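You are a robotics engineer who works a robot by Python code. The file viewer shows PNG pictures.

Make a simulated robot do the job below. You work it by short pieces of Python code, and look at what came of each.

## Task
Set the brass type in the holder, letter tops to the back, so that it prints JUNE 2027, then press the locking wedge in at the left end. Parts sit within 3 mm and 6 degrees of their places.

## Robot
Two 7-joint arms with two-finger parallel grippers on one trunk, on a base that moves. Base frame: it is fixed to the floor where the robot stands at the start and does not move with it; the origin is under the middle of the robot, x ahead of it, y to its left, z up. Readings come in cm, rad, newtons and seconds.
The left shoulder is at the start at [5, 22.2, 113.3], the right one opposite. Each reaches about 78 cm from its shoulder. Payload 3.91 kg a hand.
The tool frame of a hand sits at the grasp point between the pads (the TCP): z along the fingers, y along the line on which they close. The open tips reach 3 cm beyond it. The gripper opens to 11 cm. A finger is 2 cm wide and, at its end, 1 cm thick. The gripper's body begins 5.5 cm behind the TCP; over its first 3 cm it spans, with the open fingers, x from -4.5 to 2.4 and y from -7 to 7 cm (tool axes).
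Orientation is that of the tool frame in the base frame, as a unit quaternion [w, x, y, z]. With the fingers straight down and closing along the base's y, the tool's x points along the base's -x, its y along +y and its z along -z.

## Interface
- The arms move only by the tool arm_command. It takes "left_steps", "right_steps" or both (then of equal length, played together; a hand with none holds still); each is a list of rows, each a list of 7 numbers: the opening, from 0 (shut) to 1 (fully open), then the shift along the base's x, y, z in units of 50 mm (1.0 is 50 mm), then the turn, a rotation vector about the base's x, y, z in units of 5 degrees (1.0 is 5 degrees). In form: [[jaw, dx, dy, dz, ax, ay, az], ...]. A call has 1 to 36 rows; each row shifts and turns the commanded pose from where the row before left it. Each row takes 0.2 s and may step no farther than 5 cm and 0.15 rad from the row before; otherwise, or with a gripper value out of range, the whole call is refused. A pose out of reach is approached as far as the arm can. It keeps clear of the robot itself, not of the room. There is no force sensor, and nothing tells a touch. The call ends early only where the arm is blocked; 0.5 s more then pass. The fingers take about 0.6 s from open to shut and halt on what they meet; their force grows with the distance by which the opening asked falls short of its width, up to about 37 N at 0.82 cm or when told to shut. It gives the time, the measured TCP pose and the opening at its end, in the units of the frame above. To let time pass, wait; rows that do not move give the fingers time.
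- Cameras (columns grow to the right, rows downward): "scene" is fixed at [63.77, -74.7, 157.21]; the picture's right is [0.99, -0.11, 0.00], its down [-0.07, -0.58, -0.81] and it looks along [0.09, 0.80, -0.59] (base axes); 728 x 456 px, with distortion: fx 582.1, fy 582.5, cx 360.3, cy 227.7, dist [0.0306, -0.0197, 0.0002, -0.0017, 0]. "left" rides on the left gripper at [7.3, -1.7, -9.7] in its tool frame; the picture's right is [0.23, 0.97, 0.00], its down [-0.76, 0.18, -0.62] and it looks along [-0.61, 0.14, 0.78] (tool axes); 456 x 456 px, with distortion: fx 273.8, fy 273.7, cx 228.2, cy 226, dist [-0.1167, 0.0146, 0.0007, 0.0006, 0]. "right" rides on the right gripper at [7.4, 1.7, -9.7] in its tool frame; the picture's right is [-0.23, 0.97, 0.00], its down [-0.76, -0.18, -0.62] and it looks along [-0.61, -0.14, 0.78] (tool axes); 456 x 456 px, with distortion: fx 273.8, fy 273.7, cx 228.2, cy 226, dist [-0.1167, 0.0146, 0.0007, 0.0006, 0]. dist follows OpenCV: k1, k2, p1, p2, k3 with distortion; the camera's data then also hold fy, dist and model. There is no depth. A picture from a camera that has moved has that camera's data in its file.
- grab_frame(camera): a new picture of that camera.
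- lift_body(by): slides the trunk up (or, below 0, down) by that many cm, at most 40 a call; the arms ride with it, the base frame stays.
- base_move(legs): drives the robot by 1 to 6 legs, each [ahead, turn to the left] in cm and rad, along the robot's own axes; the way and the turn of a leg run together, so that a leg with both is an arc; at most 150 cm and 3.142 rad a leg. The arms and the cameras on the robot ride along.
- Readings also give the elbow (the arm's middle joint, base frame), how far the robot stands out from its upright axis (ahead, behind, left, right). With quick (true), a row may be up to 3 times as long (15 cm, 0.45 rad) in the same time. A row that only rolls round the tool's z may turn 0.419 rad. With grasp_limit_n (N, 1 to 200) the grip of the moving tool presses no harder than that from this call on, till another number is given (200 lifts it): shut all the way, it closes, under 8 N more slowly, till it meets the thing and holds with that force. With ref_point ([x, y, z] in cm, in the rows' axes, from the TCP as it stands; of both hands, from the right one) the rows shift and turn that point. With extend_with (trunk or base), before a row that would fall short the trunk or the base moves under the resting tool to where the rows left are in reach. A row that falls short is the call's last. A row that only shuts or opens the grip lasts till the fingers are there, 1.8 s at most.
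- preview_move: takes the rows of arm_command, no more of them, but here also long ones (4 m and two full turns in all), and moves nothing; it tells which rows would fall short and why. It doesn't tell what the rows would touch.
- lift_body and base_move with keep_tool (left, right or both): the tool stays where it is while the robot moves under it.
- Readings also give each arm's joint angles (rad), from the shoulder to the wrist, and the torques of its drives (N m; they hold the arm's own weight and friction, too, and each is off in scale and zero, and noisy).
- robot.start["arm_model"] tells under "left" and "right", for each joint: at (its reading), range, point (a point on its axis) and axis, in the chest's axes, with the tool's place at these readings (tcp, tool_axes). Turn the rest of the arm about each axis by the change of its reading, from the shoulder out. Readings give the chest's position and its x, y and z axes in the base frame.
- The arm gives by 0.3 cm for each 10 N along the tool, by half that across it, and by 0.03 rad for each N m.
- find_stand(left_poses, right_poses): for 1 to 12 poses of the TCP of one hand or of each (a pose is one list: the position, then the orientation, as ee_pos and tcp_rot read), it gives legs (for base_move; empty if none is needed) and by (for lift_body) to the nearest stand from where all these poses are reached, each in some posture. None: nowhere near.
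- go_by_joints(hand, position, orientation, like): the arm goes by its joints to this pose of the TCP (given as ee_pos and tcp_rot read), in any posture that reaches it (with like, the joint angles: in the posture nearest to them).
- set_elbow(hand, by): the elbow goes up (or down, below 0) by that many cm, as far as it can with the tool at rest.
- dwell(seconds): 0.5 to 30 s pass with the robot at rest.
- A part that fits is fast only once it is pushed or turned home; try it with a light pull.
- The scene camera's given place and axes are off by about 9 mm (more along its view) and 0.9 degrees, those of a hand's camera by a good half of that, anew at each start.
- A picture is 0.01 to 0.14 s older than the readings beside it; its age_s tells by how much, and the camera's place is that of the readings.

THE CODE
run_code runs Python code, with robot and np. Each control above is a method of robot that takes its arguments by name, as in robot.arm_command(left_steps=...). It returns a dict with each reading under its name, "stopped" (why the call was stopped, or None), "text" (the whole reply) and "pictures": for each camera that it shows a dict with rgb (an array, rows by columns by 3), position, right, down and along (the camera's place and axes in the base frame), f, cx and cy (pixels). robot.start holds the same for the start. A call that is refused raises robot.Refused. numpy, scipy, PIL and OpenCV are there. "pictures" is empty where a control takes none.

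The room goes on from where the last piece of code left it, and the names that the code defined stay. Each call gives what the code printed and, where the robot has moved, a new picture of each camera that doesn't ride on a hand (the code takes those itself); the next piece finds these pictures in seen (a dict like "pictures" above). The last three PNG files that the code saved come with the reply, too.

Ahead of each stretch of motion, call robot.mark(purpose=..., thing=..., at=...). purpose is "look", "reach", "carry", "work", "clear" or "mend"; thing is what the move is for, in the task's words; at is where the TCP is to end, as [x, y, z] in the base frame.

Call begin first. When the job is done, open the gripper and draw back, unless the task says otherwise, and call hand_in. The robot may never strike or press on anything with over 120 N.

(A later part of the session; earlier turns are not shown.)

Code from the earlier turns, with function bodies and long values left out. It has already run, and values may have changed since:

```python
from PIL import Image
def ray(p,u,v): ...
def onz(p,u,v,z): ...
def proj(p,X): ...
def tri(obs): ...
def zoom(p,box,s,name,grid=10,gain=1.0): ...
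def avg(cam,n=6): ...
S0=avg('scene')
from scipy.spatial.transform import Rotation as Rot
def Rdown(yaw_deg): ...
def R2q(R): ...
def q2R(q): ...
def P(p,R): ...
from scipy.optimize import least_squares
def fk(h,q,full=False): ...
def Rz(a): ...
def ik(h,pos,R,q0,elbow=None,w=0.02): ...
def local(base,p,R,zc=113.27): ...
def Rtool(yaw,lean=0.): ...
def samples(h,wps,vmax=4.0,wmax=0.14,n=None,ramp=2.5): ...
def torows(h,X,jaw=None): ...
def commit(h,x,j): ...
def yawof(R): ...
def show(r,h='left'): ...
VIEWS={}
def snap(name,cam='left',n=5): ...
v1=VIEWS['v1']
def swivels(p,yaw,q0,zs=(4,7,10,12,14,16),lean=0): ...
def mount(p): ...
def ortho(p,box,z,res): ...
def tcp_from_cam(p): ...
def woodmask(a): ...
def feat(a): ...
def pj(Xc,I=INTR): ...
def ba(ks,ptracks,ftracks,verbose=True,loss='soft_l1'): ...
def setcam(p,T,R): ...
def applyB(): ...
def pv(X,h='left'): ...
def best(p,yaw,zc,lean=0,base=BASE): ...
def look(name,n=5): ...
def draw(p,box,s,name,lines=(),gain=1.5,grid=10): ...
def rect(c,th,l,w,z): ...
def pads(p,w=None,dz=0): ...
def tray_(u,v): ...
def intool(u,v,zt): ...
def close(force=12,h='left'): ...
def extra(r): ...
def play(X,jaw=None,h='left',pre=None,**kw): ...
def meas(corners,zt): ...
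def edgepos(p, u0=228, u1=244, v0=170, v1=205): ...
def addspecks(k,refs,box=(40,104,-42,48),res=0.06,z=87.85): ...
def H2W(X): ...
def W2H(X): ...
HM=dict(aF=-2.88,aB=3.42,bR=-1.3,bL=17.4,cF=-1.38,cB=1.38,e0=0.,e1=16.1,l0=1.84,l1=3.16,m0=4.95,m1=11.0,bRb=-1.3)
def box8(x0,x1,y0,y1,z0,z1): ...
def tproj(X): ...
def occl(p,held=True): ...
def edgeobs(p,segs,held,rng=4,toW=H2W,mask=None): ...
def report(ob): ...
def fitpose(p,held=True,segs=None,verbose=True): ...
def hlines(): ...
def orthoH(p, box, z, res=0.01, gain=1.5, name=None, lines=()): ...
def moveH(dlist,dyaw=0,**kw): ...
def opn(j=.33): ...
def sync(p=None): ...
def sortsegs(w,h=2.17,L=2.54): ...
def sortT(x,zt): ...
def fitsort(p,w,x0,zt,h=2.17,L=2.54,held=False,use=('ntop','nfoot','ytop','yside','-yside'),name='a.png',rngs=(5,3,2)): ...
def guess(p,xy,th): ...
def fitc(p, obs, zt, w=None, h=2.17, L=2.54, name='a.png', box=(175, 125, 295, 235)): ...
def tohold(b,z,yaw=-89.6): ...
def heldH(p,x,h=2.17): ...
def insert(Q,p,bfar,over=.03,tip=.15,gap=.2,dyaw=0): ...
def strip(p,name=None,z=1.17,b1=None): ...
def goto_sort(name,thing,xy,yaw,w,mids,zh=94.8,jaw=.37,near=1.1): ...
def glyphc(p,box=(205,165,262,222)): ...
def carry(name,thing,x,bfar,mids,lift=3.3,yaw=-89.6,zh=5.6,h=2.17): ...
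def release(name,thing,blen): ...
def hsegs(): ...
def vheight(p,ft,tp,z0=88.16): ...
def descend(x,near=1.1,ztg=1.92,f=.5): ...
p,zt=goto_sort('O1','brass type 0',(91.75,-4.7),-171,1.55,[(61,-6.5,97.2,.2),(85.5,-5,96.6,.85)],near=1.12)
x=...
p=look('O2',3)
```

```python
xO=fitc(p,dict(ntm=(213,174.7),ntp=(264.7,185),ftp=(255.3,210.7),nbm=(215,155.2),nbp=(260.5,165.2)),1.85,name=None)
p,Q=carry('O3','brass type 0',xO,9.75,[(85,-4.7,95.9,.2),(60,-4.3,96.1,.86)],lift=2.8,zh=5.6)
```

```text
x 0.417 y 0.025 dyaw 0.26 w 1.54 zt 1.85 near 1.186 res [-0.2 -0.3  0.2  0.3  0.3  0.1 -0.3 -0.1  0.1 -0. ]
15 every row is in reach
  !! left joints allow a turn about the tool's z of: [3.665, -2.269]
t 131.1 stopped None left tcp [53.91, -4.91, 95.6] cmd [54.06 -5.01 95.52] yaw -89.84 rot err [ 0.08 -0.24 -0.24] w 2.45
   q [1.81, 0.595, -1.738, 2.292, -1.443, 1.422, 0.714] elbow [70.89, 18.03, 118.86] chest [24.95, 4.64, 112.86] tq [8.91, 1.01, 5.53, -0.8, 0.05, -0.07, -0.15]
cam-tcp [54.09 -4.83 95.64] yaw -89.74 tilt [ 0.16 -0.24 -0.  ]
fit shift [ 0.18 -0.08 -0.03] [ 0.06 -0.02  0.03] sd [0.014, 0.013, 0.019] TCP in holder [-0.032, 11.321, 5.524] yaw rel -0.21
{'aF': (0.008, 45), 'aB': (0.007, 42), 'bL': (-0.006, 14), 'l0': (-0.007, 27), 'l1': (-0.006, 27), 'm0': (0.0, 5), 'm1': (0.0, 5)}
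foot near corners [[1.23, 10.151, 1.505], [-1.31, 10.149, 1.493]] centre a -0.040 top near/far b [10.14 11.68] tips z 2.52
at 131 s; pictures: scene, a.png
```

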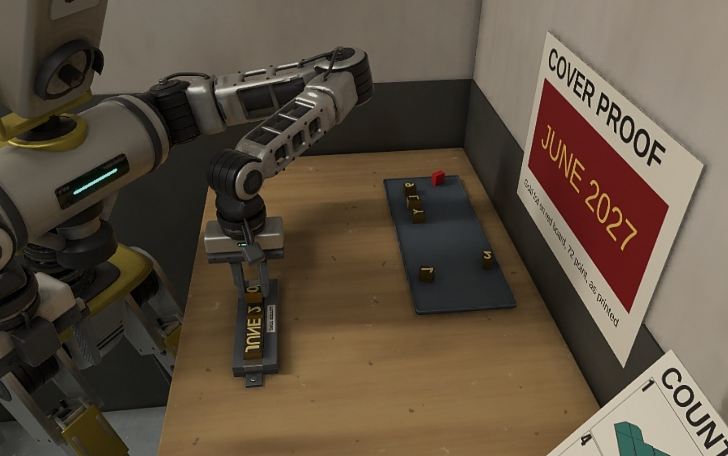

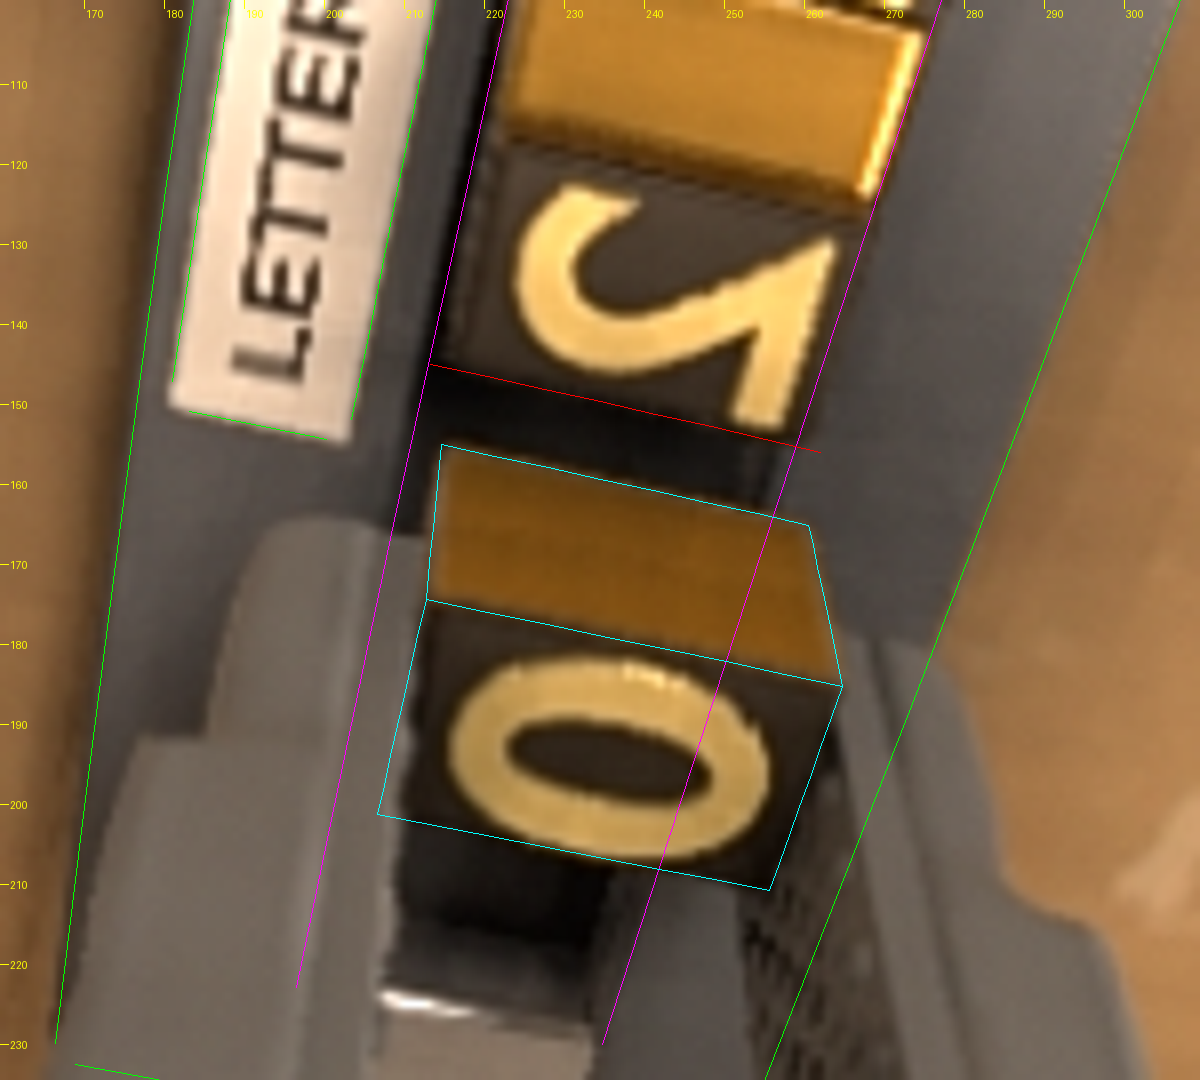

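```python
insert(Q,p,9.75,over=.1,gap=.25,tip=.16)
p=look('O4',3);fitpose(p);Q=heldH(p,xO);orthoH(p,(-1.8,1.8,5,12),1.17,res=.0055,name='a.png',gain=1.8)
```

```text
[[0.09, -0.15, -0.9], [0.09, -0.17, -1.96], [0.09, -0.5, -2.36]]
  !! left joints allow a turn about the tool's z of: [3.665, -2.269]
t 132.5 stopped None left tcp [53.97, -5.18, 93.21] cmd [54.15 -5.51 93.16] yaw -89.43 rot err [-0.08 -0.08  0.17] w 2.45
   q [1.758, 0.583, -1.798, 2.278, -1.531, 1.375, 0.724] elbow [71.23, 17.42, 117.93] chest [24.85, 4.69, 113.3] tq [8.79, 1.49, 5.26, -0.98, -0.8, -0.33, -0.12]
cam-tcp [54.34 -5.23 93.17] yaw -89.33 tilt [-0.14  0.01 -0.  ]
fit shift [ 0.18 -0.08  0.03] [ 0.18 -0.01 -0.01] sd [0.01, 0.01, 0.017] TCP in holder [0.119, 10.987, 3.15] yaw rel 0.16
{'aF': (0.016, 44), 'aB': (0.01, 36), 'bL': (-0.025, 14), 'l0': (-0.006, 22), 'l1': (-0.006, 26), 'm0': (-0.005, 5)}
foot near corners [[1.37, 9.813, -0.871], [-1.17, 9.794, -0.871]] centre a 0.100 top near/far b [ 9.8  11.34] tips z 0.15
at 133 s; pictures: scene, a.png
```

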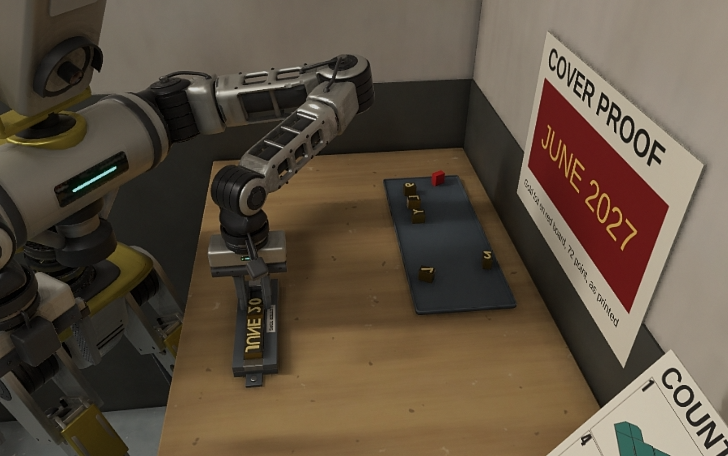

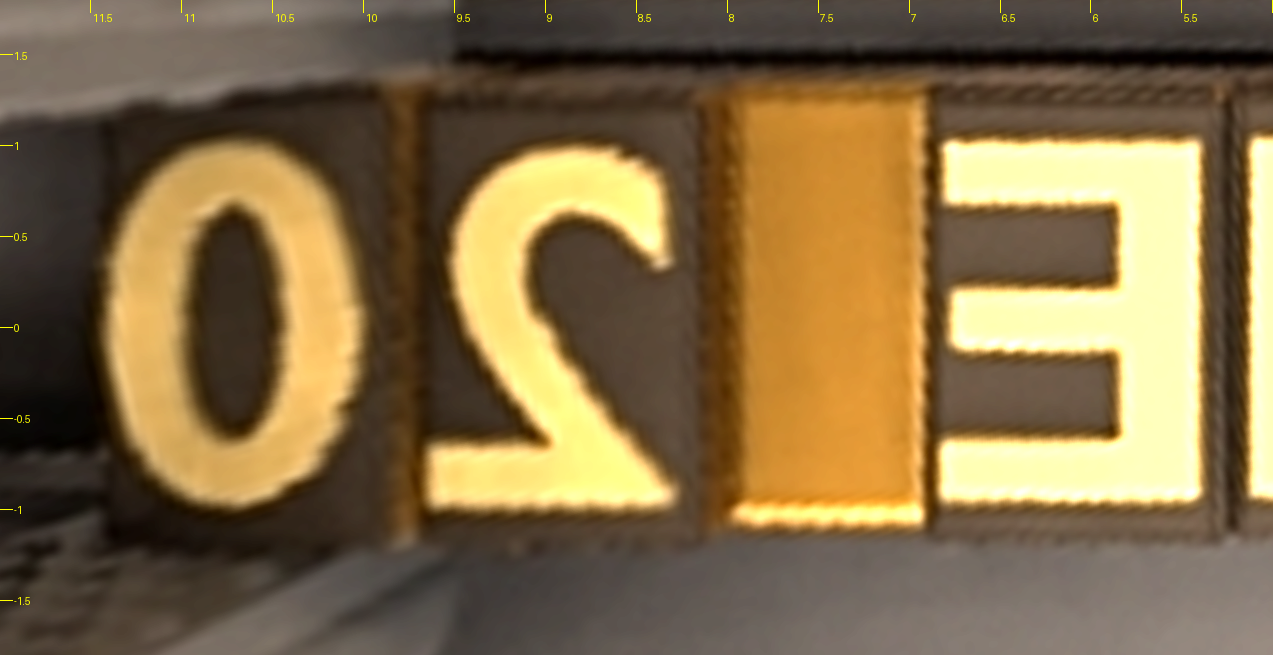

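```python
p=release('O5','brass type 0',11.4)
AC=0.025
W3=np.array([H2W([HM['aF'],HM['bL'],0]),H2W([HM['aB'],HM['bL'],0]),H2W([HM['aF'],HM['bR'],0]),H2W([HM['aB'],HM['bR'],0]),H2W([HM['aF'],HM['bR'],-2.2]),(84.15,11.04,90.5),(90.28,18.35,90.5),(91.75,-4.6,90.5),(94.22,22.95,90),(87.45,3.05,90.5),(85.0,-4.75,90.5)])
U2_=np.array([(239.3,280.6),(277.3,278.3),(231.5,367),(276.3,363.5),(233.5,376.3),(420,231.5),(443.5,208.5),(482,285),(457,197),(446,257),(441.5,287.5)])
Rs=np.array([S0['right'],S0['down'],S0['along']]).T;Ps=np.array([63.77,-74.7,157.21])
f=lambda x:np.r_[((pj((W3-Ps-x[:3])@(Rot.from_rotvec(x[3:]).as_matrix()@Rs),S0)-U2_)/.5).ravel(),x[:3]/.9,x[3:]/.015]
s=least_squares(f,np.zeros(6));print(s.x[:3],np.degrees(s.x[3:]),np.abs(s.fun[:-6]).max()*.5)
SC=dict(S0);SC['position']=Ps+s.x[:3];SC['right'],SC['down'],SC['along']=(Rot.from_rotvec(s.x[3:]).as_matrix()@Rs).T
def onx(p,u,v,x): o,d=ray(p,u,v);return o+d*(x-o[0])/d[0]
for xx in(100.5,101,101.5,102): print(xx,onx(SC,516.5,192,xx),onx(SC,623,367,xx),'|',onx(v1,456,200,xx),onx(v1,405,277,xx))
print('table corners',onz(SC,213,160.5,87.87),onz(SC,463,147.5,87.87))
```

```text
t 133.1 stopped None left tcp [54.21, -5.34, 93.25] cmd [54.15 -5.51 93.16] yaw -89.35 rot err [-0.08 -0.41  0.25] w 3.64
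   q [1.759, 0.578, -1.799, 2.276, -1.534, 1.379, 0.728] elbow [71.22, 16.98, 117.83] chest [24.87, 4.65, 113.29] tq [9.31, 0.3, 4.88, 0.11, -0.17, -0.1, -0.03]
cam-tcp [54.33 -5.31 93.26] yaw -89.35 tilt [-0.01 -0.4   0.  ]
fit shift [ 0.14 -0.08 -0.04] [ 0.03 -0.02  0.02] sd [0.01, 0.01, 0.024] TCP in holder [0.19, 10.861, 3.141] yaw rel 0.17
{'aF': (0.005, 50), 'aB': (0.005, 34), 'l0': (-0.011, 22), 'l1': (-0.011, 21), 'm0': (0.0, 5)}
[ 0.56 -0.47 -1.15] [-0.3   0.19  0.7 ] 0.6541826094336329
100.5 [100.5    8.5   99.93] [100.5  -31.67 100.61] | [100.5    3.21  98.62] [100.5   -3.81  98.55]
101 [101.     9.65  99.16] [101.   -31.06  99.84] | [101.     2.95  98.17] [101.    -4.32  98.09]
101.5 [101.5   10.81  98.38] [101.5  -30.46  99.08] | [101.5    2.69  97.72] [101.5   -4.83  97.64]
102 [102.    11.97  97.6 ] [102.   -29.86  98.31] | [102.     2.43  97.27] [102.    -5.34  97.19]
table corners [41.94 47.14 87.87] [101.66  47.18  87.87]
at 133 s; pictures: scene, a.png
```

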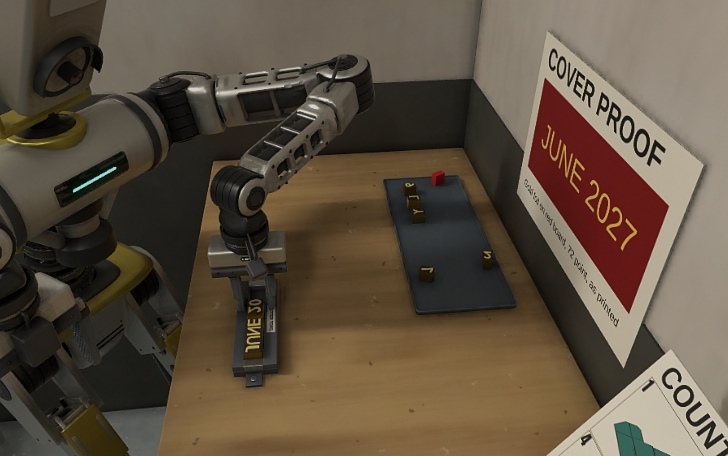

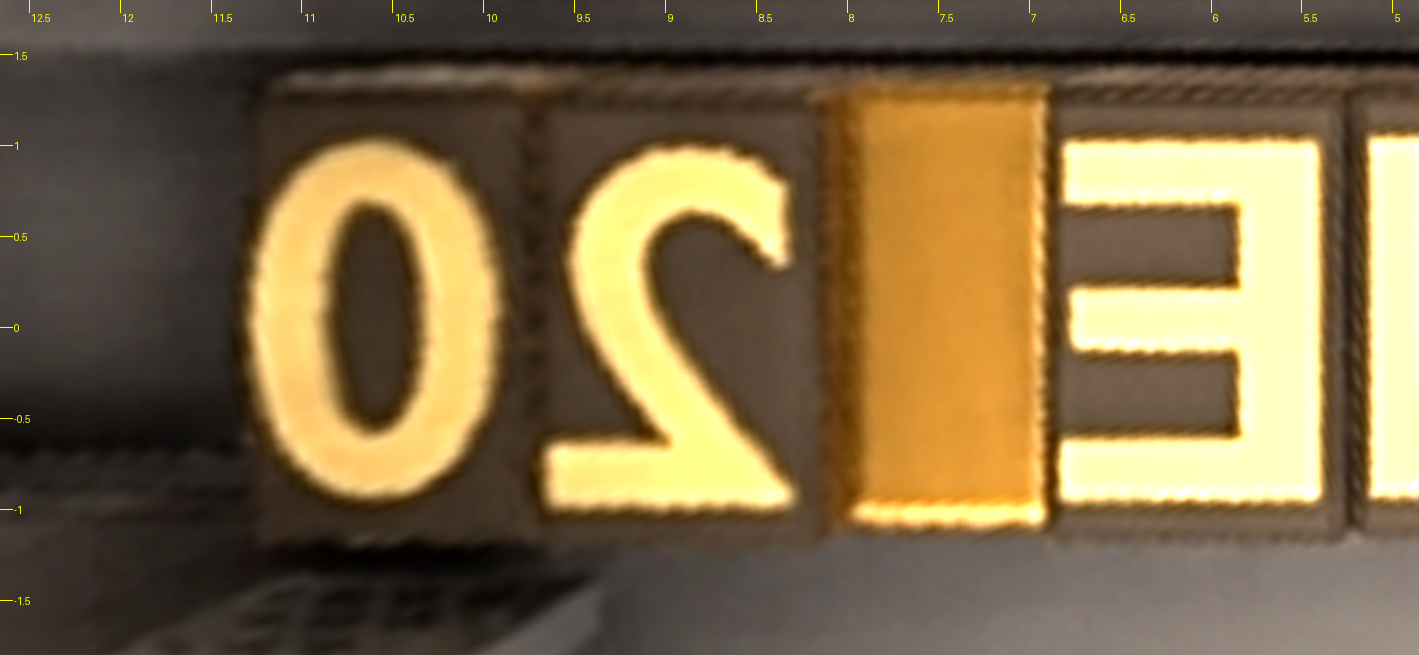

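```python
p,zt=goto_sort('B1','brass type 2',(94.8,3.2),-188.5,1.55,[(61.5,-4,97.2,.2),(88,2,96.6,.87)],near=1.1)
```

```text
16 every row is in reach
  !! left joints allow a turn about the tool's z of: [0.349, -5.585]
t 136.9 stopped None left tcp [95.21, 3.08, 94.92] cmd [95.02  3.   94.8 ] yaw 171.40 rot err [-0.33  0.14 -0.1 ] w 4.06
   q [1.613, 0.67, -1.677, 0.744, -1.485, 1.539, -2.608] elbow [71.71, 19.63, 114.77] chest [25.02, 4.71, 113.76] tq [13.63, 0.34, 3.81, -0.15, 0.04, 0.06, -0.16]
cam-tcp [95.36  3.06 95.01] yaw 171.53 tilt [-0.25  0.07  0.  ]
guess [ 0.49  0.08 -0.03] 4.63
at 137 s; pictures: scene, a.png, b.png
```

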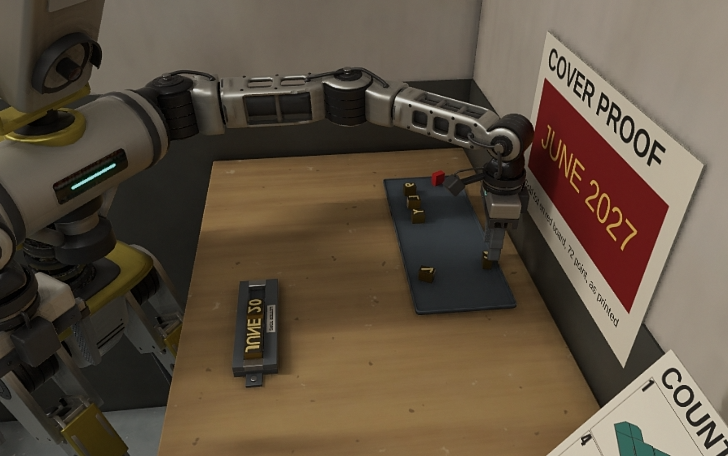

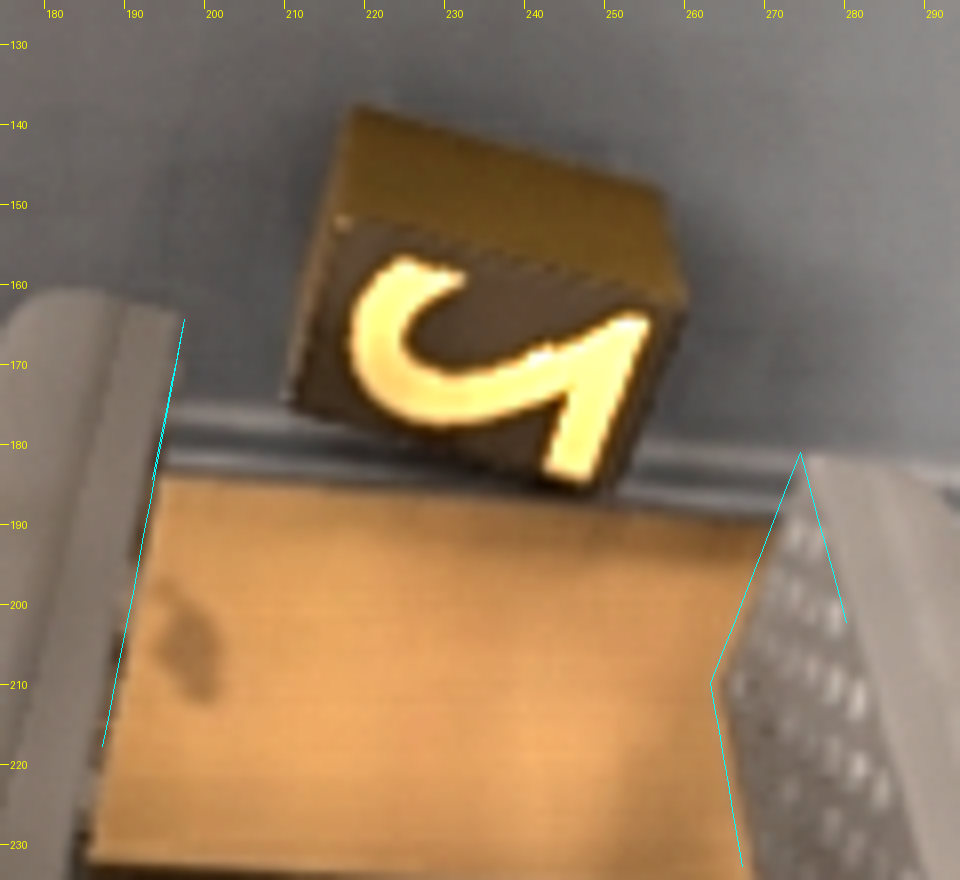

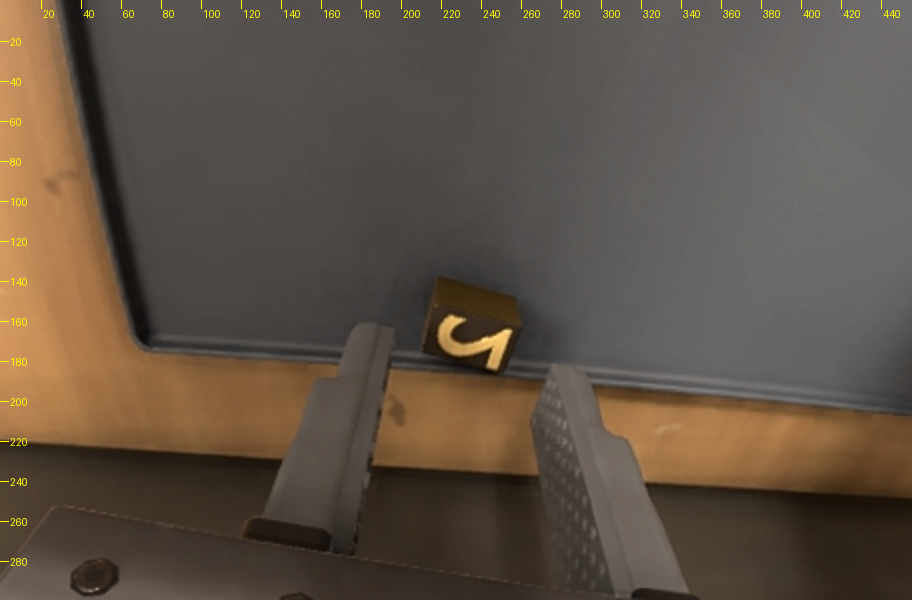

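```python
x=fitc(p,dict(ntm=(216.7,151.3),ntp=(260.3,162.5),ftp=(252,186.5),ftm=(210.3,175.5),nbm=(218.7,137.2),nbp=(257.3,148)),zt,name=None)
descend(x,near=1.13,ztg=1.9);close(30)
p=look('B2',3)
draw(p,(175,135,295,245),8,'a.png',pads(p),gain=2)
```

```text
x 0.321 y 0.100 dyaw -2.32 w 1.57 zt 4.63 near 1.108 res [ 0.3 -0.   0.4  0.4 -0.3 -0.4 -0.   0.3 -0.5 -0.1  0.1 -0.2]
d [ 0.03  0.08 -2.73] to [95.06  3.08 92.07]
  !! left joints allow a turn about the tool's z of: [0.349, -5.585]
t 138.3 stopped None left tcp [95.11, 3.1, 92.14] cmd [95.06  3.08 92.07] yaw 169.44 rot err [-0.22  0.14  0.27] w 4.06
   q [1.559, 0.667, -1.677, 0.737, -1.487, 1.487, -2.648] elbow [71.59, 19.68, 113.26] chest [25.02, 4.71, 113.76] tq [13.86, 1.51, 3.96, 0.34, -0.04, -0.14, -0.17]
t 139.2 stopped None left tcp [95.11, 3.11, 92.13] cmd [95.06  3.08 92.07] yaw 169.44 rot err [-0.22  0.14  0.27] w 2.45
   q [1.559, 0.667, -1.677, 0.737, -1.487, 1.487, -2.648] elbow [71.59, 19.68, 113.26] chest [25.02, 4.71, 113.76] tq [13.83, 0.9, 3.53, -0.22, -0.04, -0.04, -0.08]
cam-tcp [95.25  3.22 92.05] yaw 169.47 tilt [-0.31  0.22  0.  ]
at 139 s; pictures: scene, a.png
```

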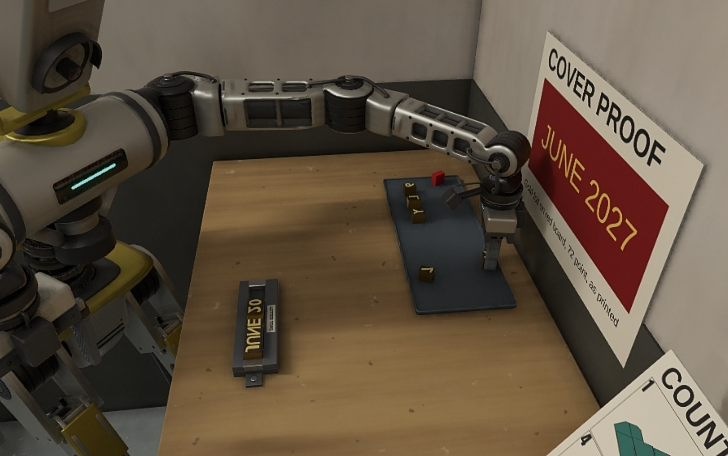

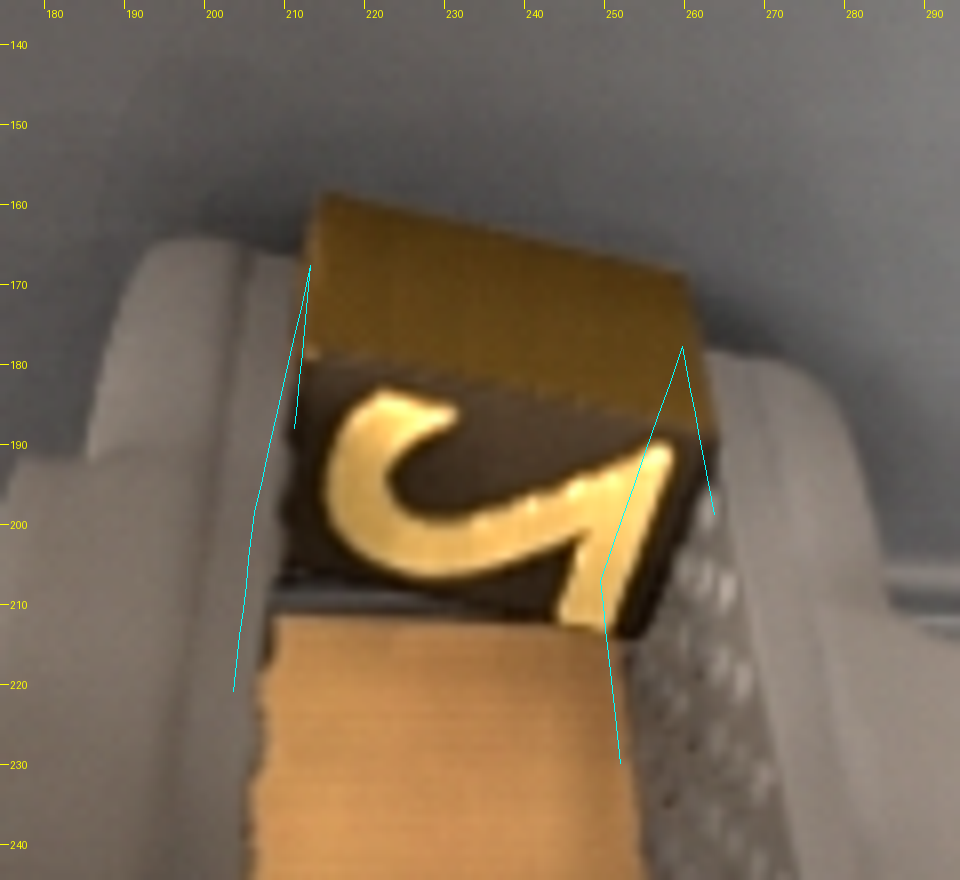

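```python
xB=fitc(p,dict(ntm=(212.5,178.3),ntp=(264.3,188.7),ftp=(254.5,214.5),nbm=(214.5,158.3),nbp=(260,168.5)),1.79,name=None)
p,Q=carry('B3','brass type 2',xB,11.33,[(87,2.5,96.3,.2),(60,-2,96.1,.86)],lift=2.9,zh=5.55)
```

```text
x 0.239 y 0.039 dyaw 0.03 w 1.57 zt 1.79 near 1.025 res [-0.1 -0.3 -0.   0.3  0.3  0.1 -0.2  0.   0.1 -0.1]
17 every row is in reach
  !! left joints allow a turn about the tool's z of: [3.665, -2.269]
t 143.1 stopped None left tcp [54.02, -3.48, 95.54] cmd [54.02 -3.6  95.47] yaw -89.43 rot err [0.   0.   0.17] w 2.45
   q [1.724, 0.656, -1.67, 2.344, -1.487, 1.484, 0.728] elbow [71.48, 19.67, 116.96] chest [24.94, 4.71, 113.41] tq [8.59, 1.06, 4.71, -0.27, -0.03, -0.16, -0.17]
cam-tcp [54.04 -3.32 95.47] yaw -89.38 tilt [ 0.06  0.   -0.  ]
fit shift [ 0.15 -0.02  0.03] [ 0.04 -0.03 -0.01] sd [0.014, 0.015, 0.02] TCP in holder [-0.012, 12.857, 5.468] yaw rel 0.10
{'aF': (0.007, 45), 'aB': (0.0, 42), 'bL': (-0.011, 11), 'l0': (-0.012, 27), 'l1': (-0.007, 26), 'm0': (-0.005, 1), 'm1': (0.0, 5)}
foot near corners [[1.223, 11.842, 1.507], [-1.317, 11.836, 1.505]] centre a -0.047 top near/far b [11.84 13.41] tips z 2.47
at 143 s; pictures: scene, a.png
```

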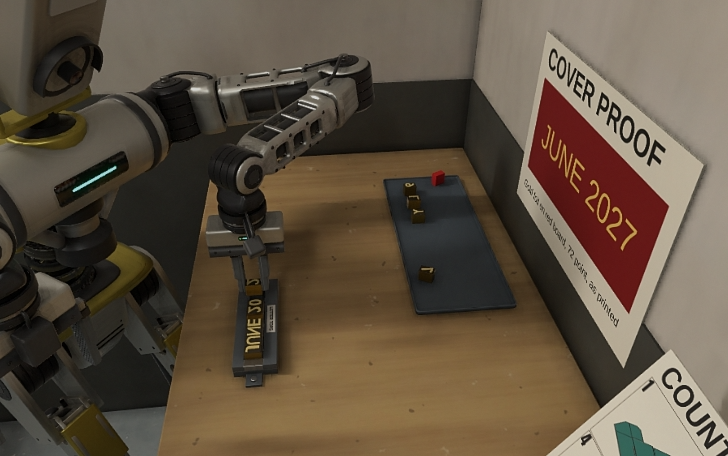

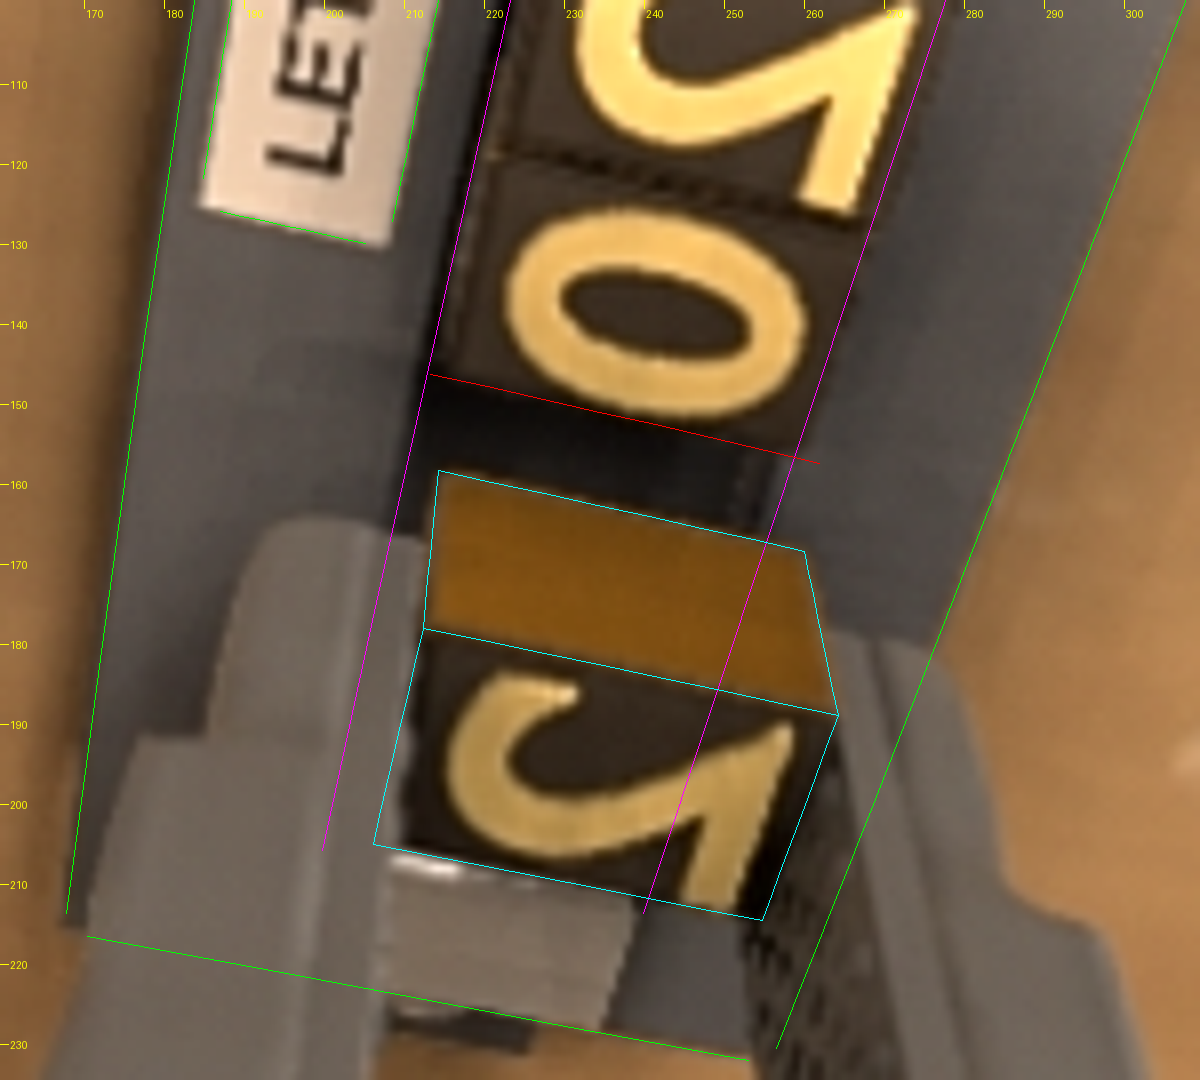

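```python
insert(Q,p,11.33,over=.12,gap=.25,tip=.15)
p=look('B4',3);fitpose(p);Q=heldH(p,xB);orthoH(p,(-1.8,1.8,6.5,13.5),1.17,res=.0055,name='a.png',gain=1.8)
```

```text
[[0.07, -0.26, -0.91], [0.07, -0.28, -1.92], [0.07, -0.63, -2.32]]
  !! left joints allow a turn about the tool's z of: [3.665, -2.269]
t 144.3 stopped None left tcp [54.17, -3.82, 93.1] cmd [54.1  -4.22 93.15] yaw -89.51 rot err [ 0.49 -0.16  0.09] w 2.45
   q [1.672, 0.632, -1.717, 2.321, -1.566, 1.459, 0.731] elbow [71.48, 18.57, 115.67] chest [24.9, 4.68, 113.32] tq [8.03, -0.62, 5.39, -0.93, -1.03, -1.31, -0.14]
cam-tcp [54.33 -3.87 93.28] yaw -89.47 tilt [0.51 0.01 0.  ]
fit shift [ 0.05 -0.02  0.03] [ 0.07 -0.03  0.04] sd [0.01, 0.009, 0.014] TCP in holder [0.097, 12.408, 3.151] yaw rel 0.07
{'aF': (0.009, 44), 'aB': (0.006, 36), 'bL': (-0.011, 12), 'l0': (-0.011, 27), 'l1': (-0.01, 27), 'm0': (0.0, 5), 'm1': (-0.007, 5)}
foot near corners [[1.332, 11.426, -0.819], [-1.208, 11.422, -0.82]] centre a 0.062 top near/far b [11.4  12.97] tips z 0.15
at 144 s; pictures: scene, a.png
```

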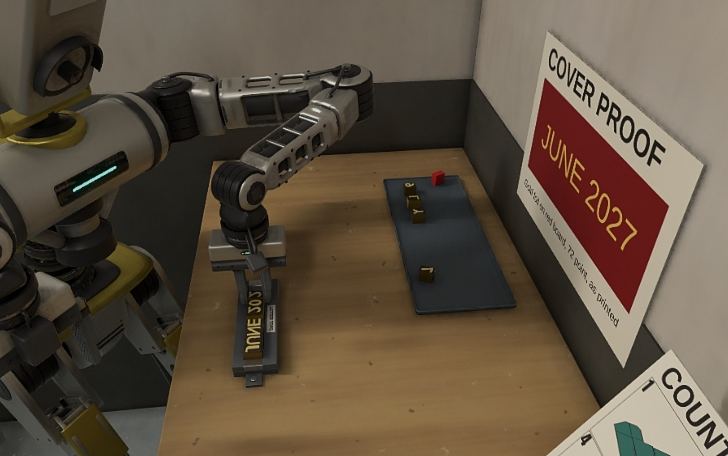

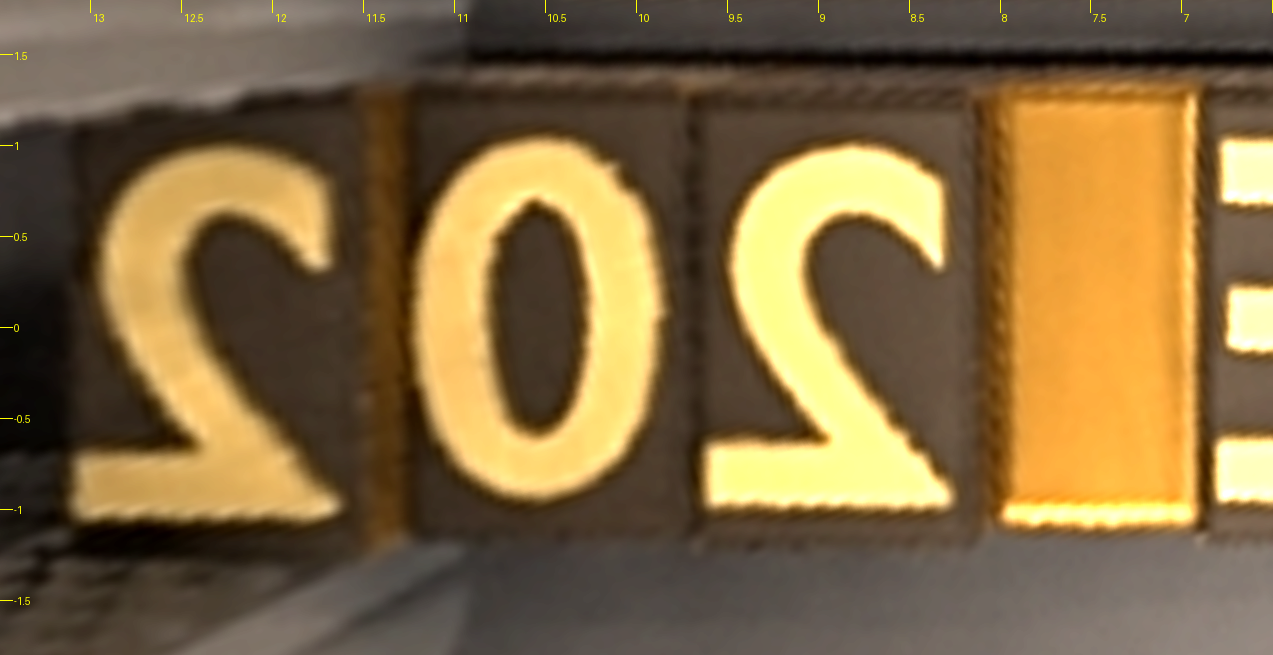

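```python
p=release('B5','brass type 2',13.0)
orthoH(p,(-3.2,3.7,11,18),0,res=.007,name='b.png',gain=1.8)
```

```text
t 144.9 stopped None left tcp [54.17, -4.07, 93.26] cmd [54.1  -4.22 93.15] yaw -89.35 rot err [0.08 0.08 0.25] w 3.64
   q [1.67, 0.632, -1.716, 2.316, -1.569, 1.454, 0.728] elbow [71.48, 18.57, 115.67] chest [24.9, 4.63, 113.32] tq [7.65, 0.95, 4.53, -0.16, -0.31, -0.31, -0.11]
cam-tcp [54.29 -4.12 93.22] yaw -89.37 tilt [ 0.   -0.02 -0.  ]
fit shift [ 0.13 -0.05 -0.02] [ 0.12 -0.03 -0.02] sd [0.01, 0.009, 0.016] TCP in holder [0.156, 12.121, 3.147] yaw rel 0.11
{'aF': (0.013, 43), 'aB': (0.01, 35), 'bL': (-0.012, 21), 'l0': (-0.01, 27), 'l1': (-0.006, 27), 'm0': (-0.004, 5)}
at 145 s; pictures: scene, a.png, b.png
```

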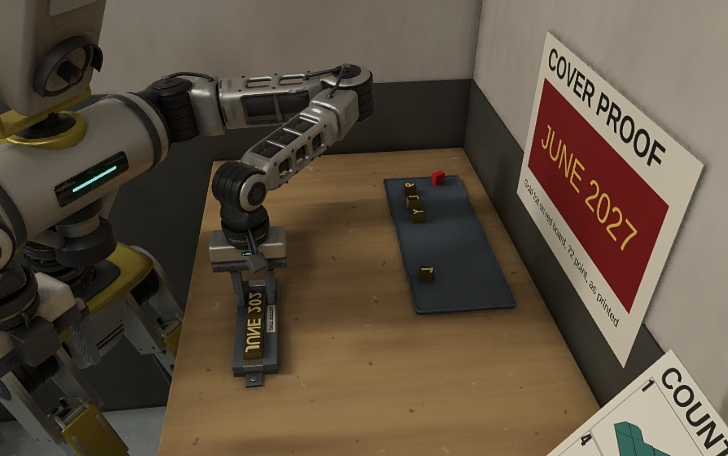

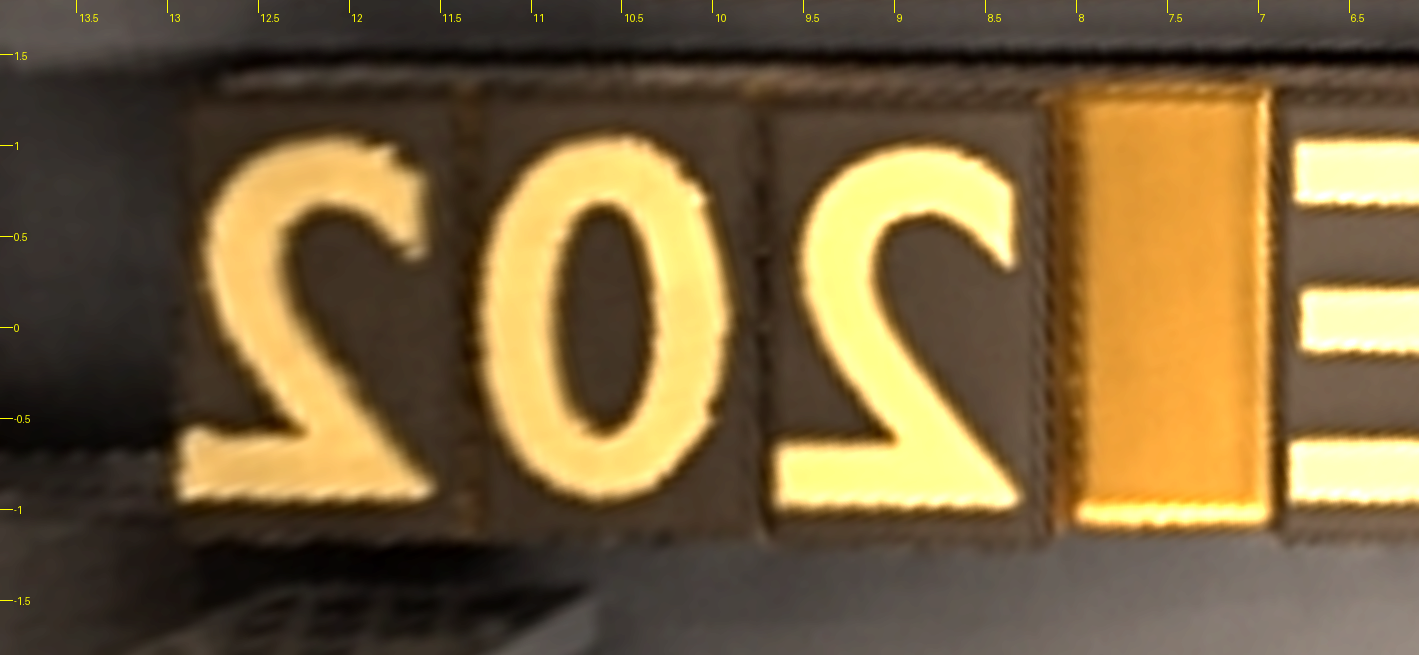

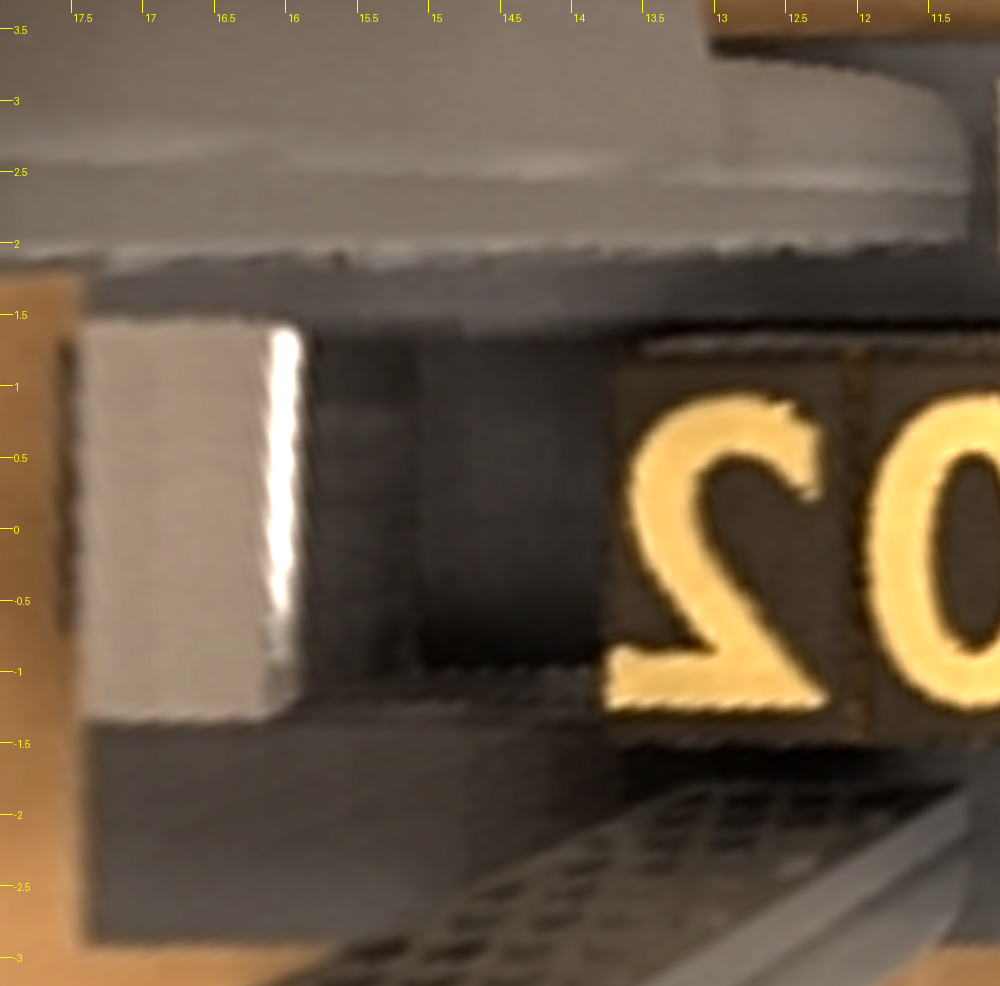

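```python
p,zt=goto_sort('V1','brass type 7',(83.4,0.4),-118.7,1.57,[(60,-3.2,97,.2),(78,0,96.5,.85)],near=1.15)
```

```text
11 every row is in reach
  !! left joints allow a turn about the tool's z of: [2.094, -3.84]
t 147.6 stopped None left tcp [83.39, 0.62, 94.97] cmd [83.48  0.57 94.8 ] yaw -118.56 rot err [-0.3  -0.18  0.14] w 4.06
   q [1.623, 0.904, -1.649, 1.485, -1.538, 1.531, -0.876] elbow [70.65, 26.88, 114.95] chest [24.95, 4.66, 113.95] tq [11.87, 0.94, 5.81, 0.14, -0.14, -0.17, -0.11]
cam-tcp [83.56  0.58 94.8 ] yaw -118.43 tilt [-0.2  -0.23  0.  ]
guess [ 0.2  -0.01 -0.27] 4.56
at 148 s; pictures: scene, a.png, b.png
```

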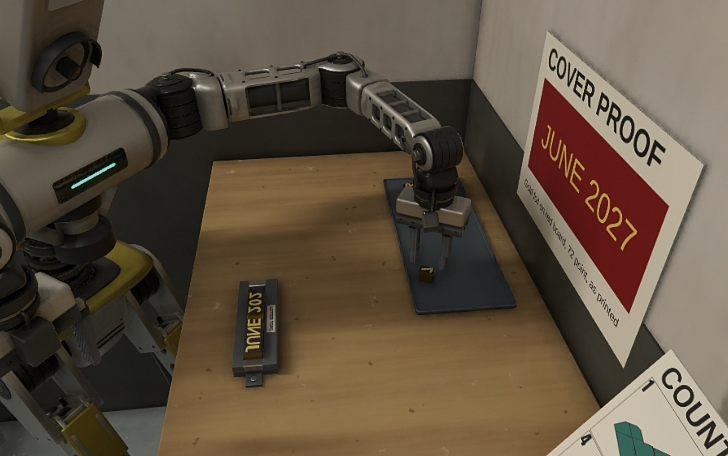

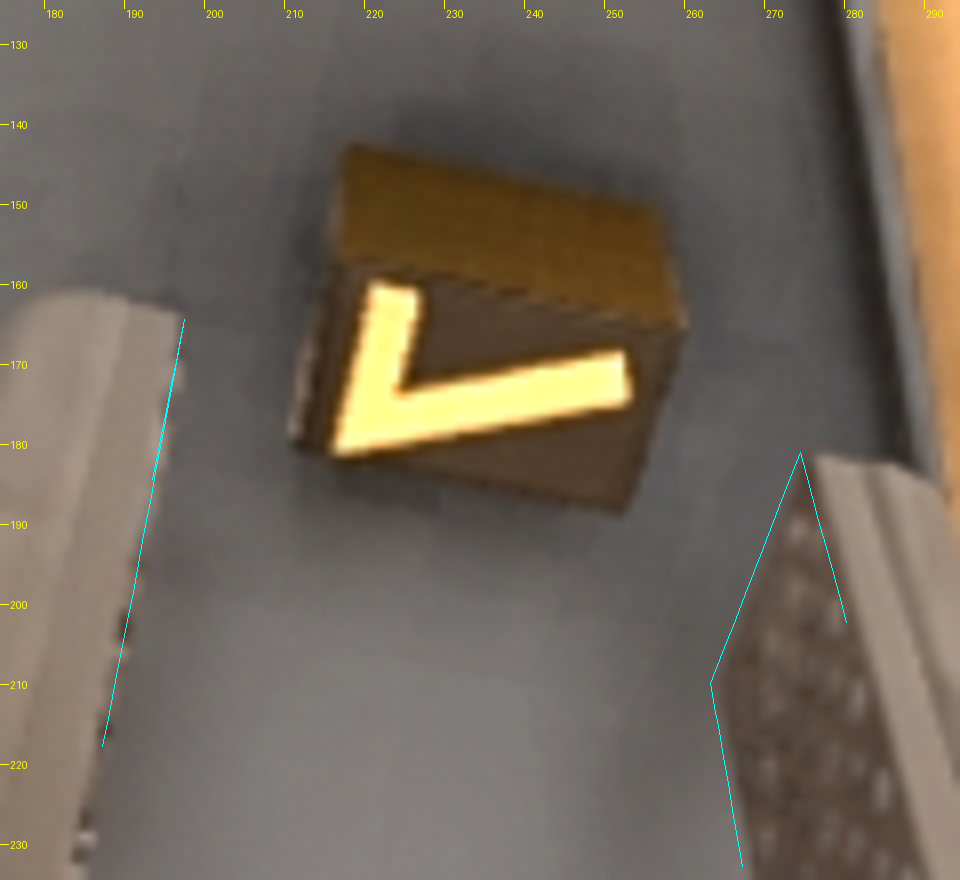

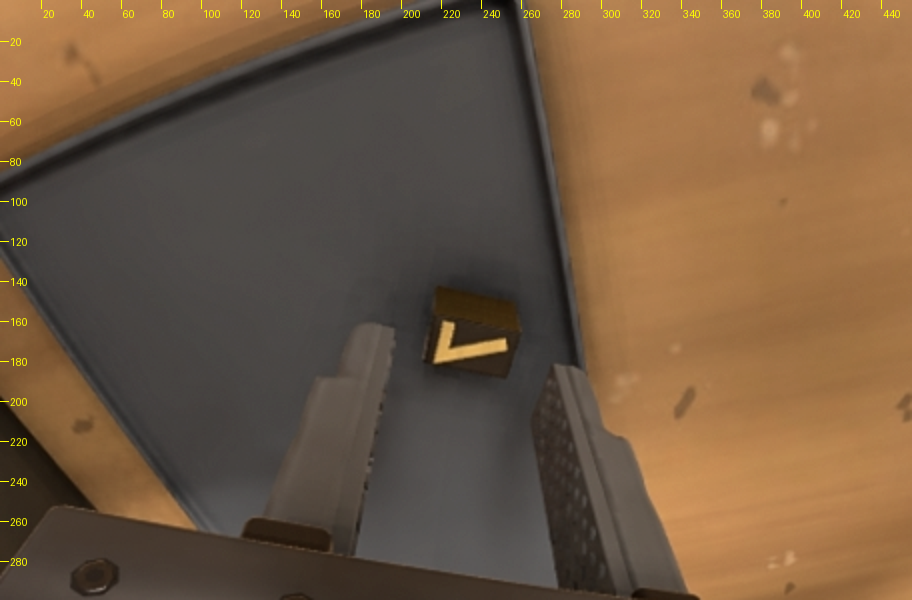

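```python
x=fitc(p,dict(ntm=(216,156.5),ntp=(260.3,165.3),ftp=(253,189),ftm=(210.7,180.3),nbm=(217.7,142),nbp=(256.7,150.7)),zt,name=None)
descend(x,near=1.2,ztg=1.95);close(30)
p=look('V2',3)
draw(p,(175,135,295,245),8,'a.png',pads(p),gain=2)
```

```text
x 0.122 y 0.153 dyaw 0.73 w 1.55 zt 4.56 near 0.897 res [ 0.1 -0.  -0.1  0.5 -0.2 -0.2  0.2  0.2 -0.3 -0.2  0.3 -0.3]
d [ 0.01  0.34 -2.61] to [83.48  0.91 92.19]
  !! left joints allow a turn about the tool's z of: [2.094, -3.84]
t 148.9 stopped None left tcp [83.47, 1.09, 92.32] cmd [83.48  0.91 92.19] yaw -117.99 rot err [-0.24 -0.28 -0.02] w 4.06
   q [1.574, 0.915, -1.663, 1.491, -1.564, 1.477, -0.869] elbow [70.82, 27.03, 113.98] chest [24.95, 4.66, 113.95] tq [11.47, 1.13, 5.63, 0.12, -0.03, -0.08, -0.13]
t 149.8 stopped None left tcp [83.48, 1.09, 92.31] cmd [83.48  0.91 92.19] yaw -117.99 rot err [-0.24 -0.28 -0.02] w 2.46
   q [1.574, 0.915, -1.663, 1.491, -1.564, 1.477, -0.869] elbow [70.82, 27.03, 113.98] chest [24.95, 4.66, 113.95] tq [11.38, 0.82, 5.88, 0.1, -0.07, -0.09, -0.11]
cam-tcp [83.63  1.07 92.33] yaw -117.83 tilt [-0.36 -0.3   0.  ]
at 150 s; pictures: scene, a.png
```

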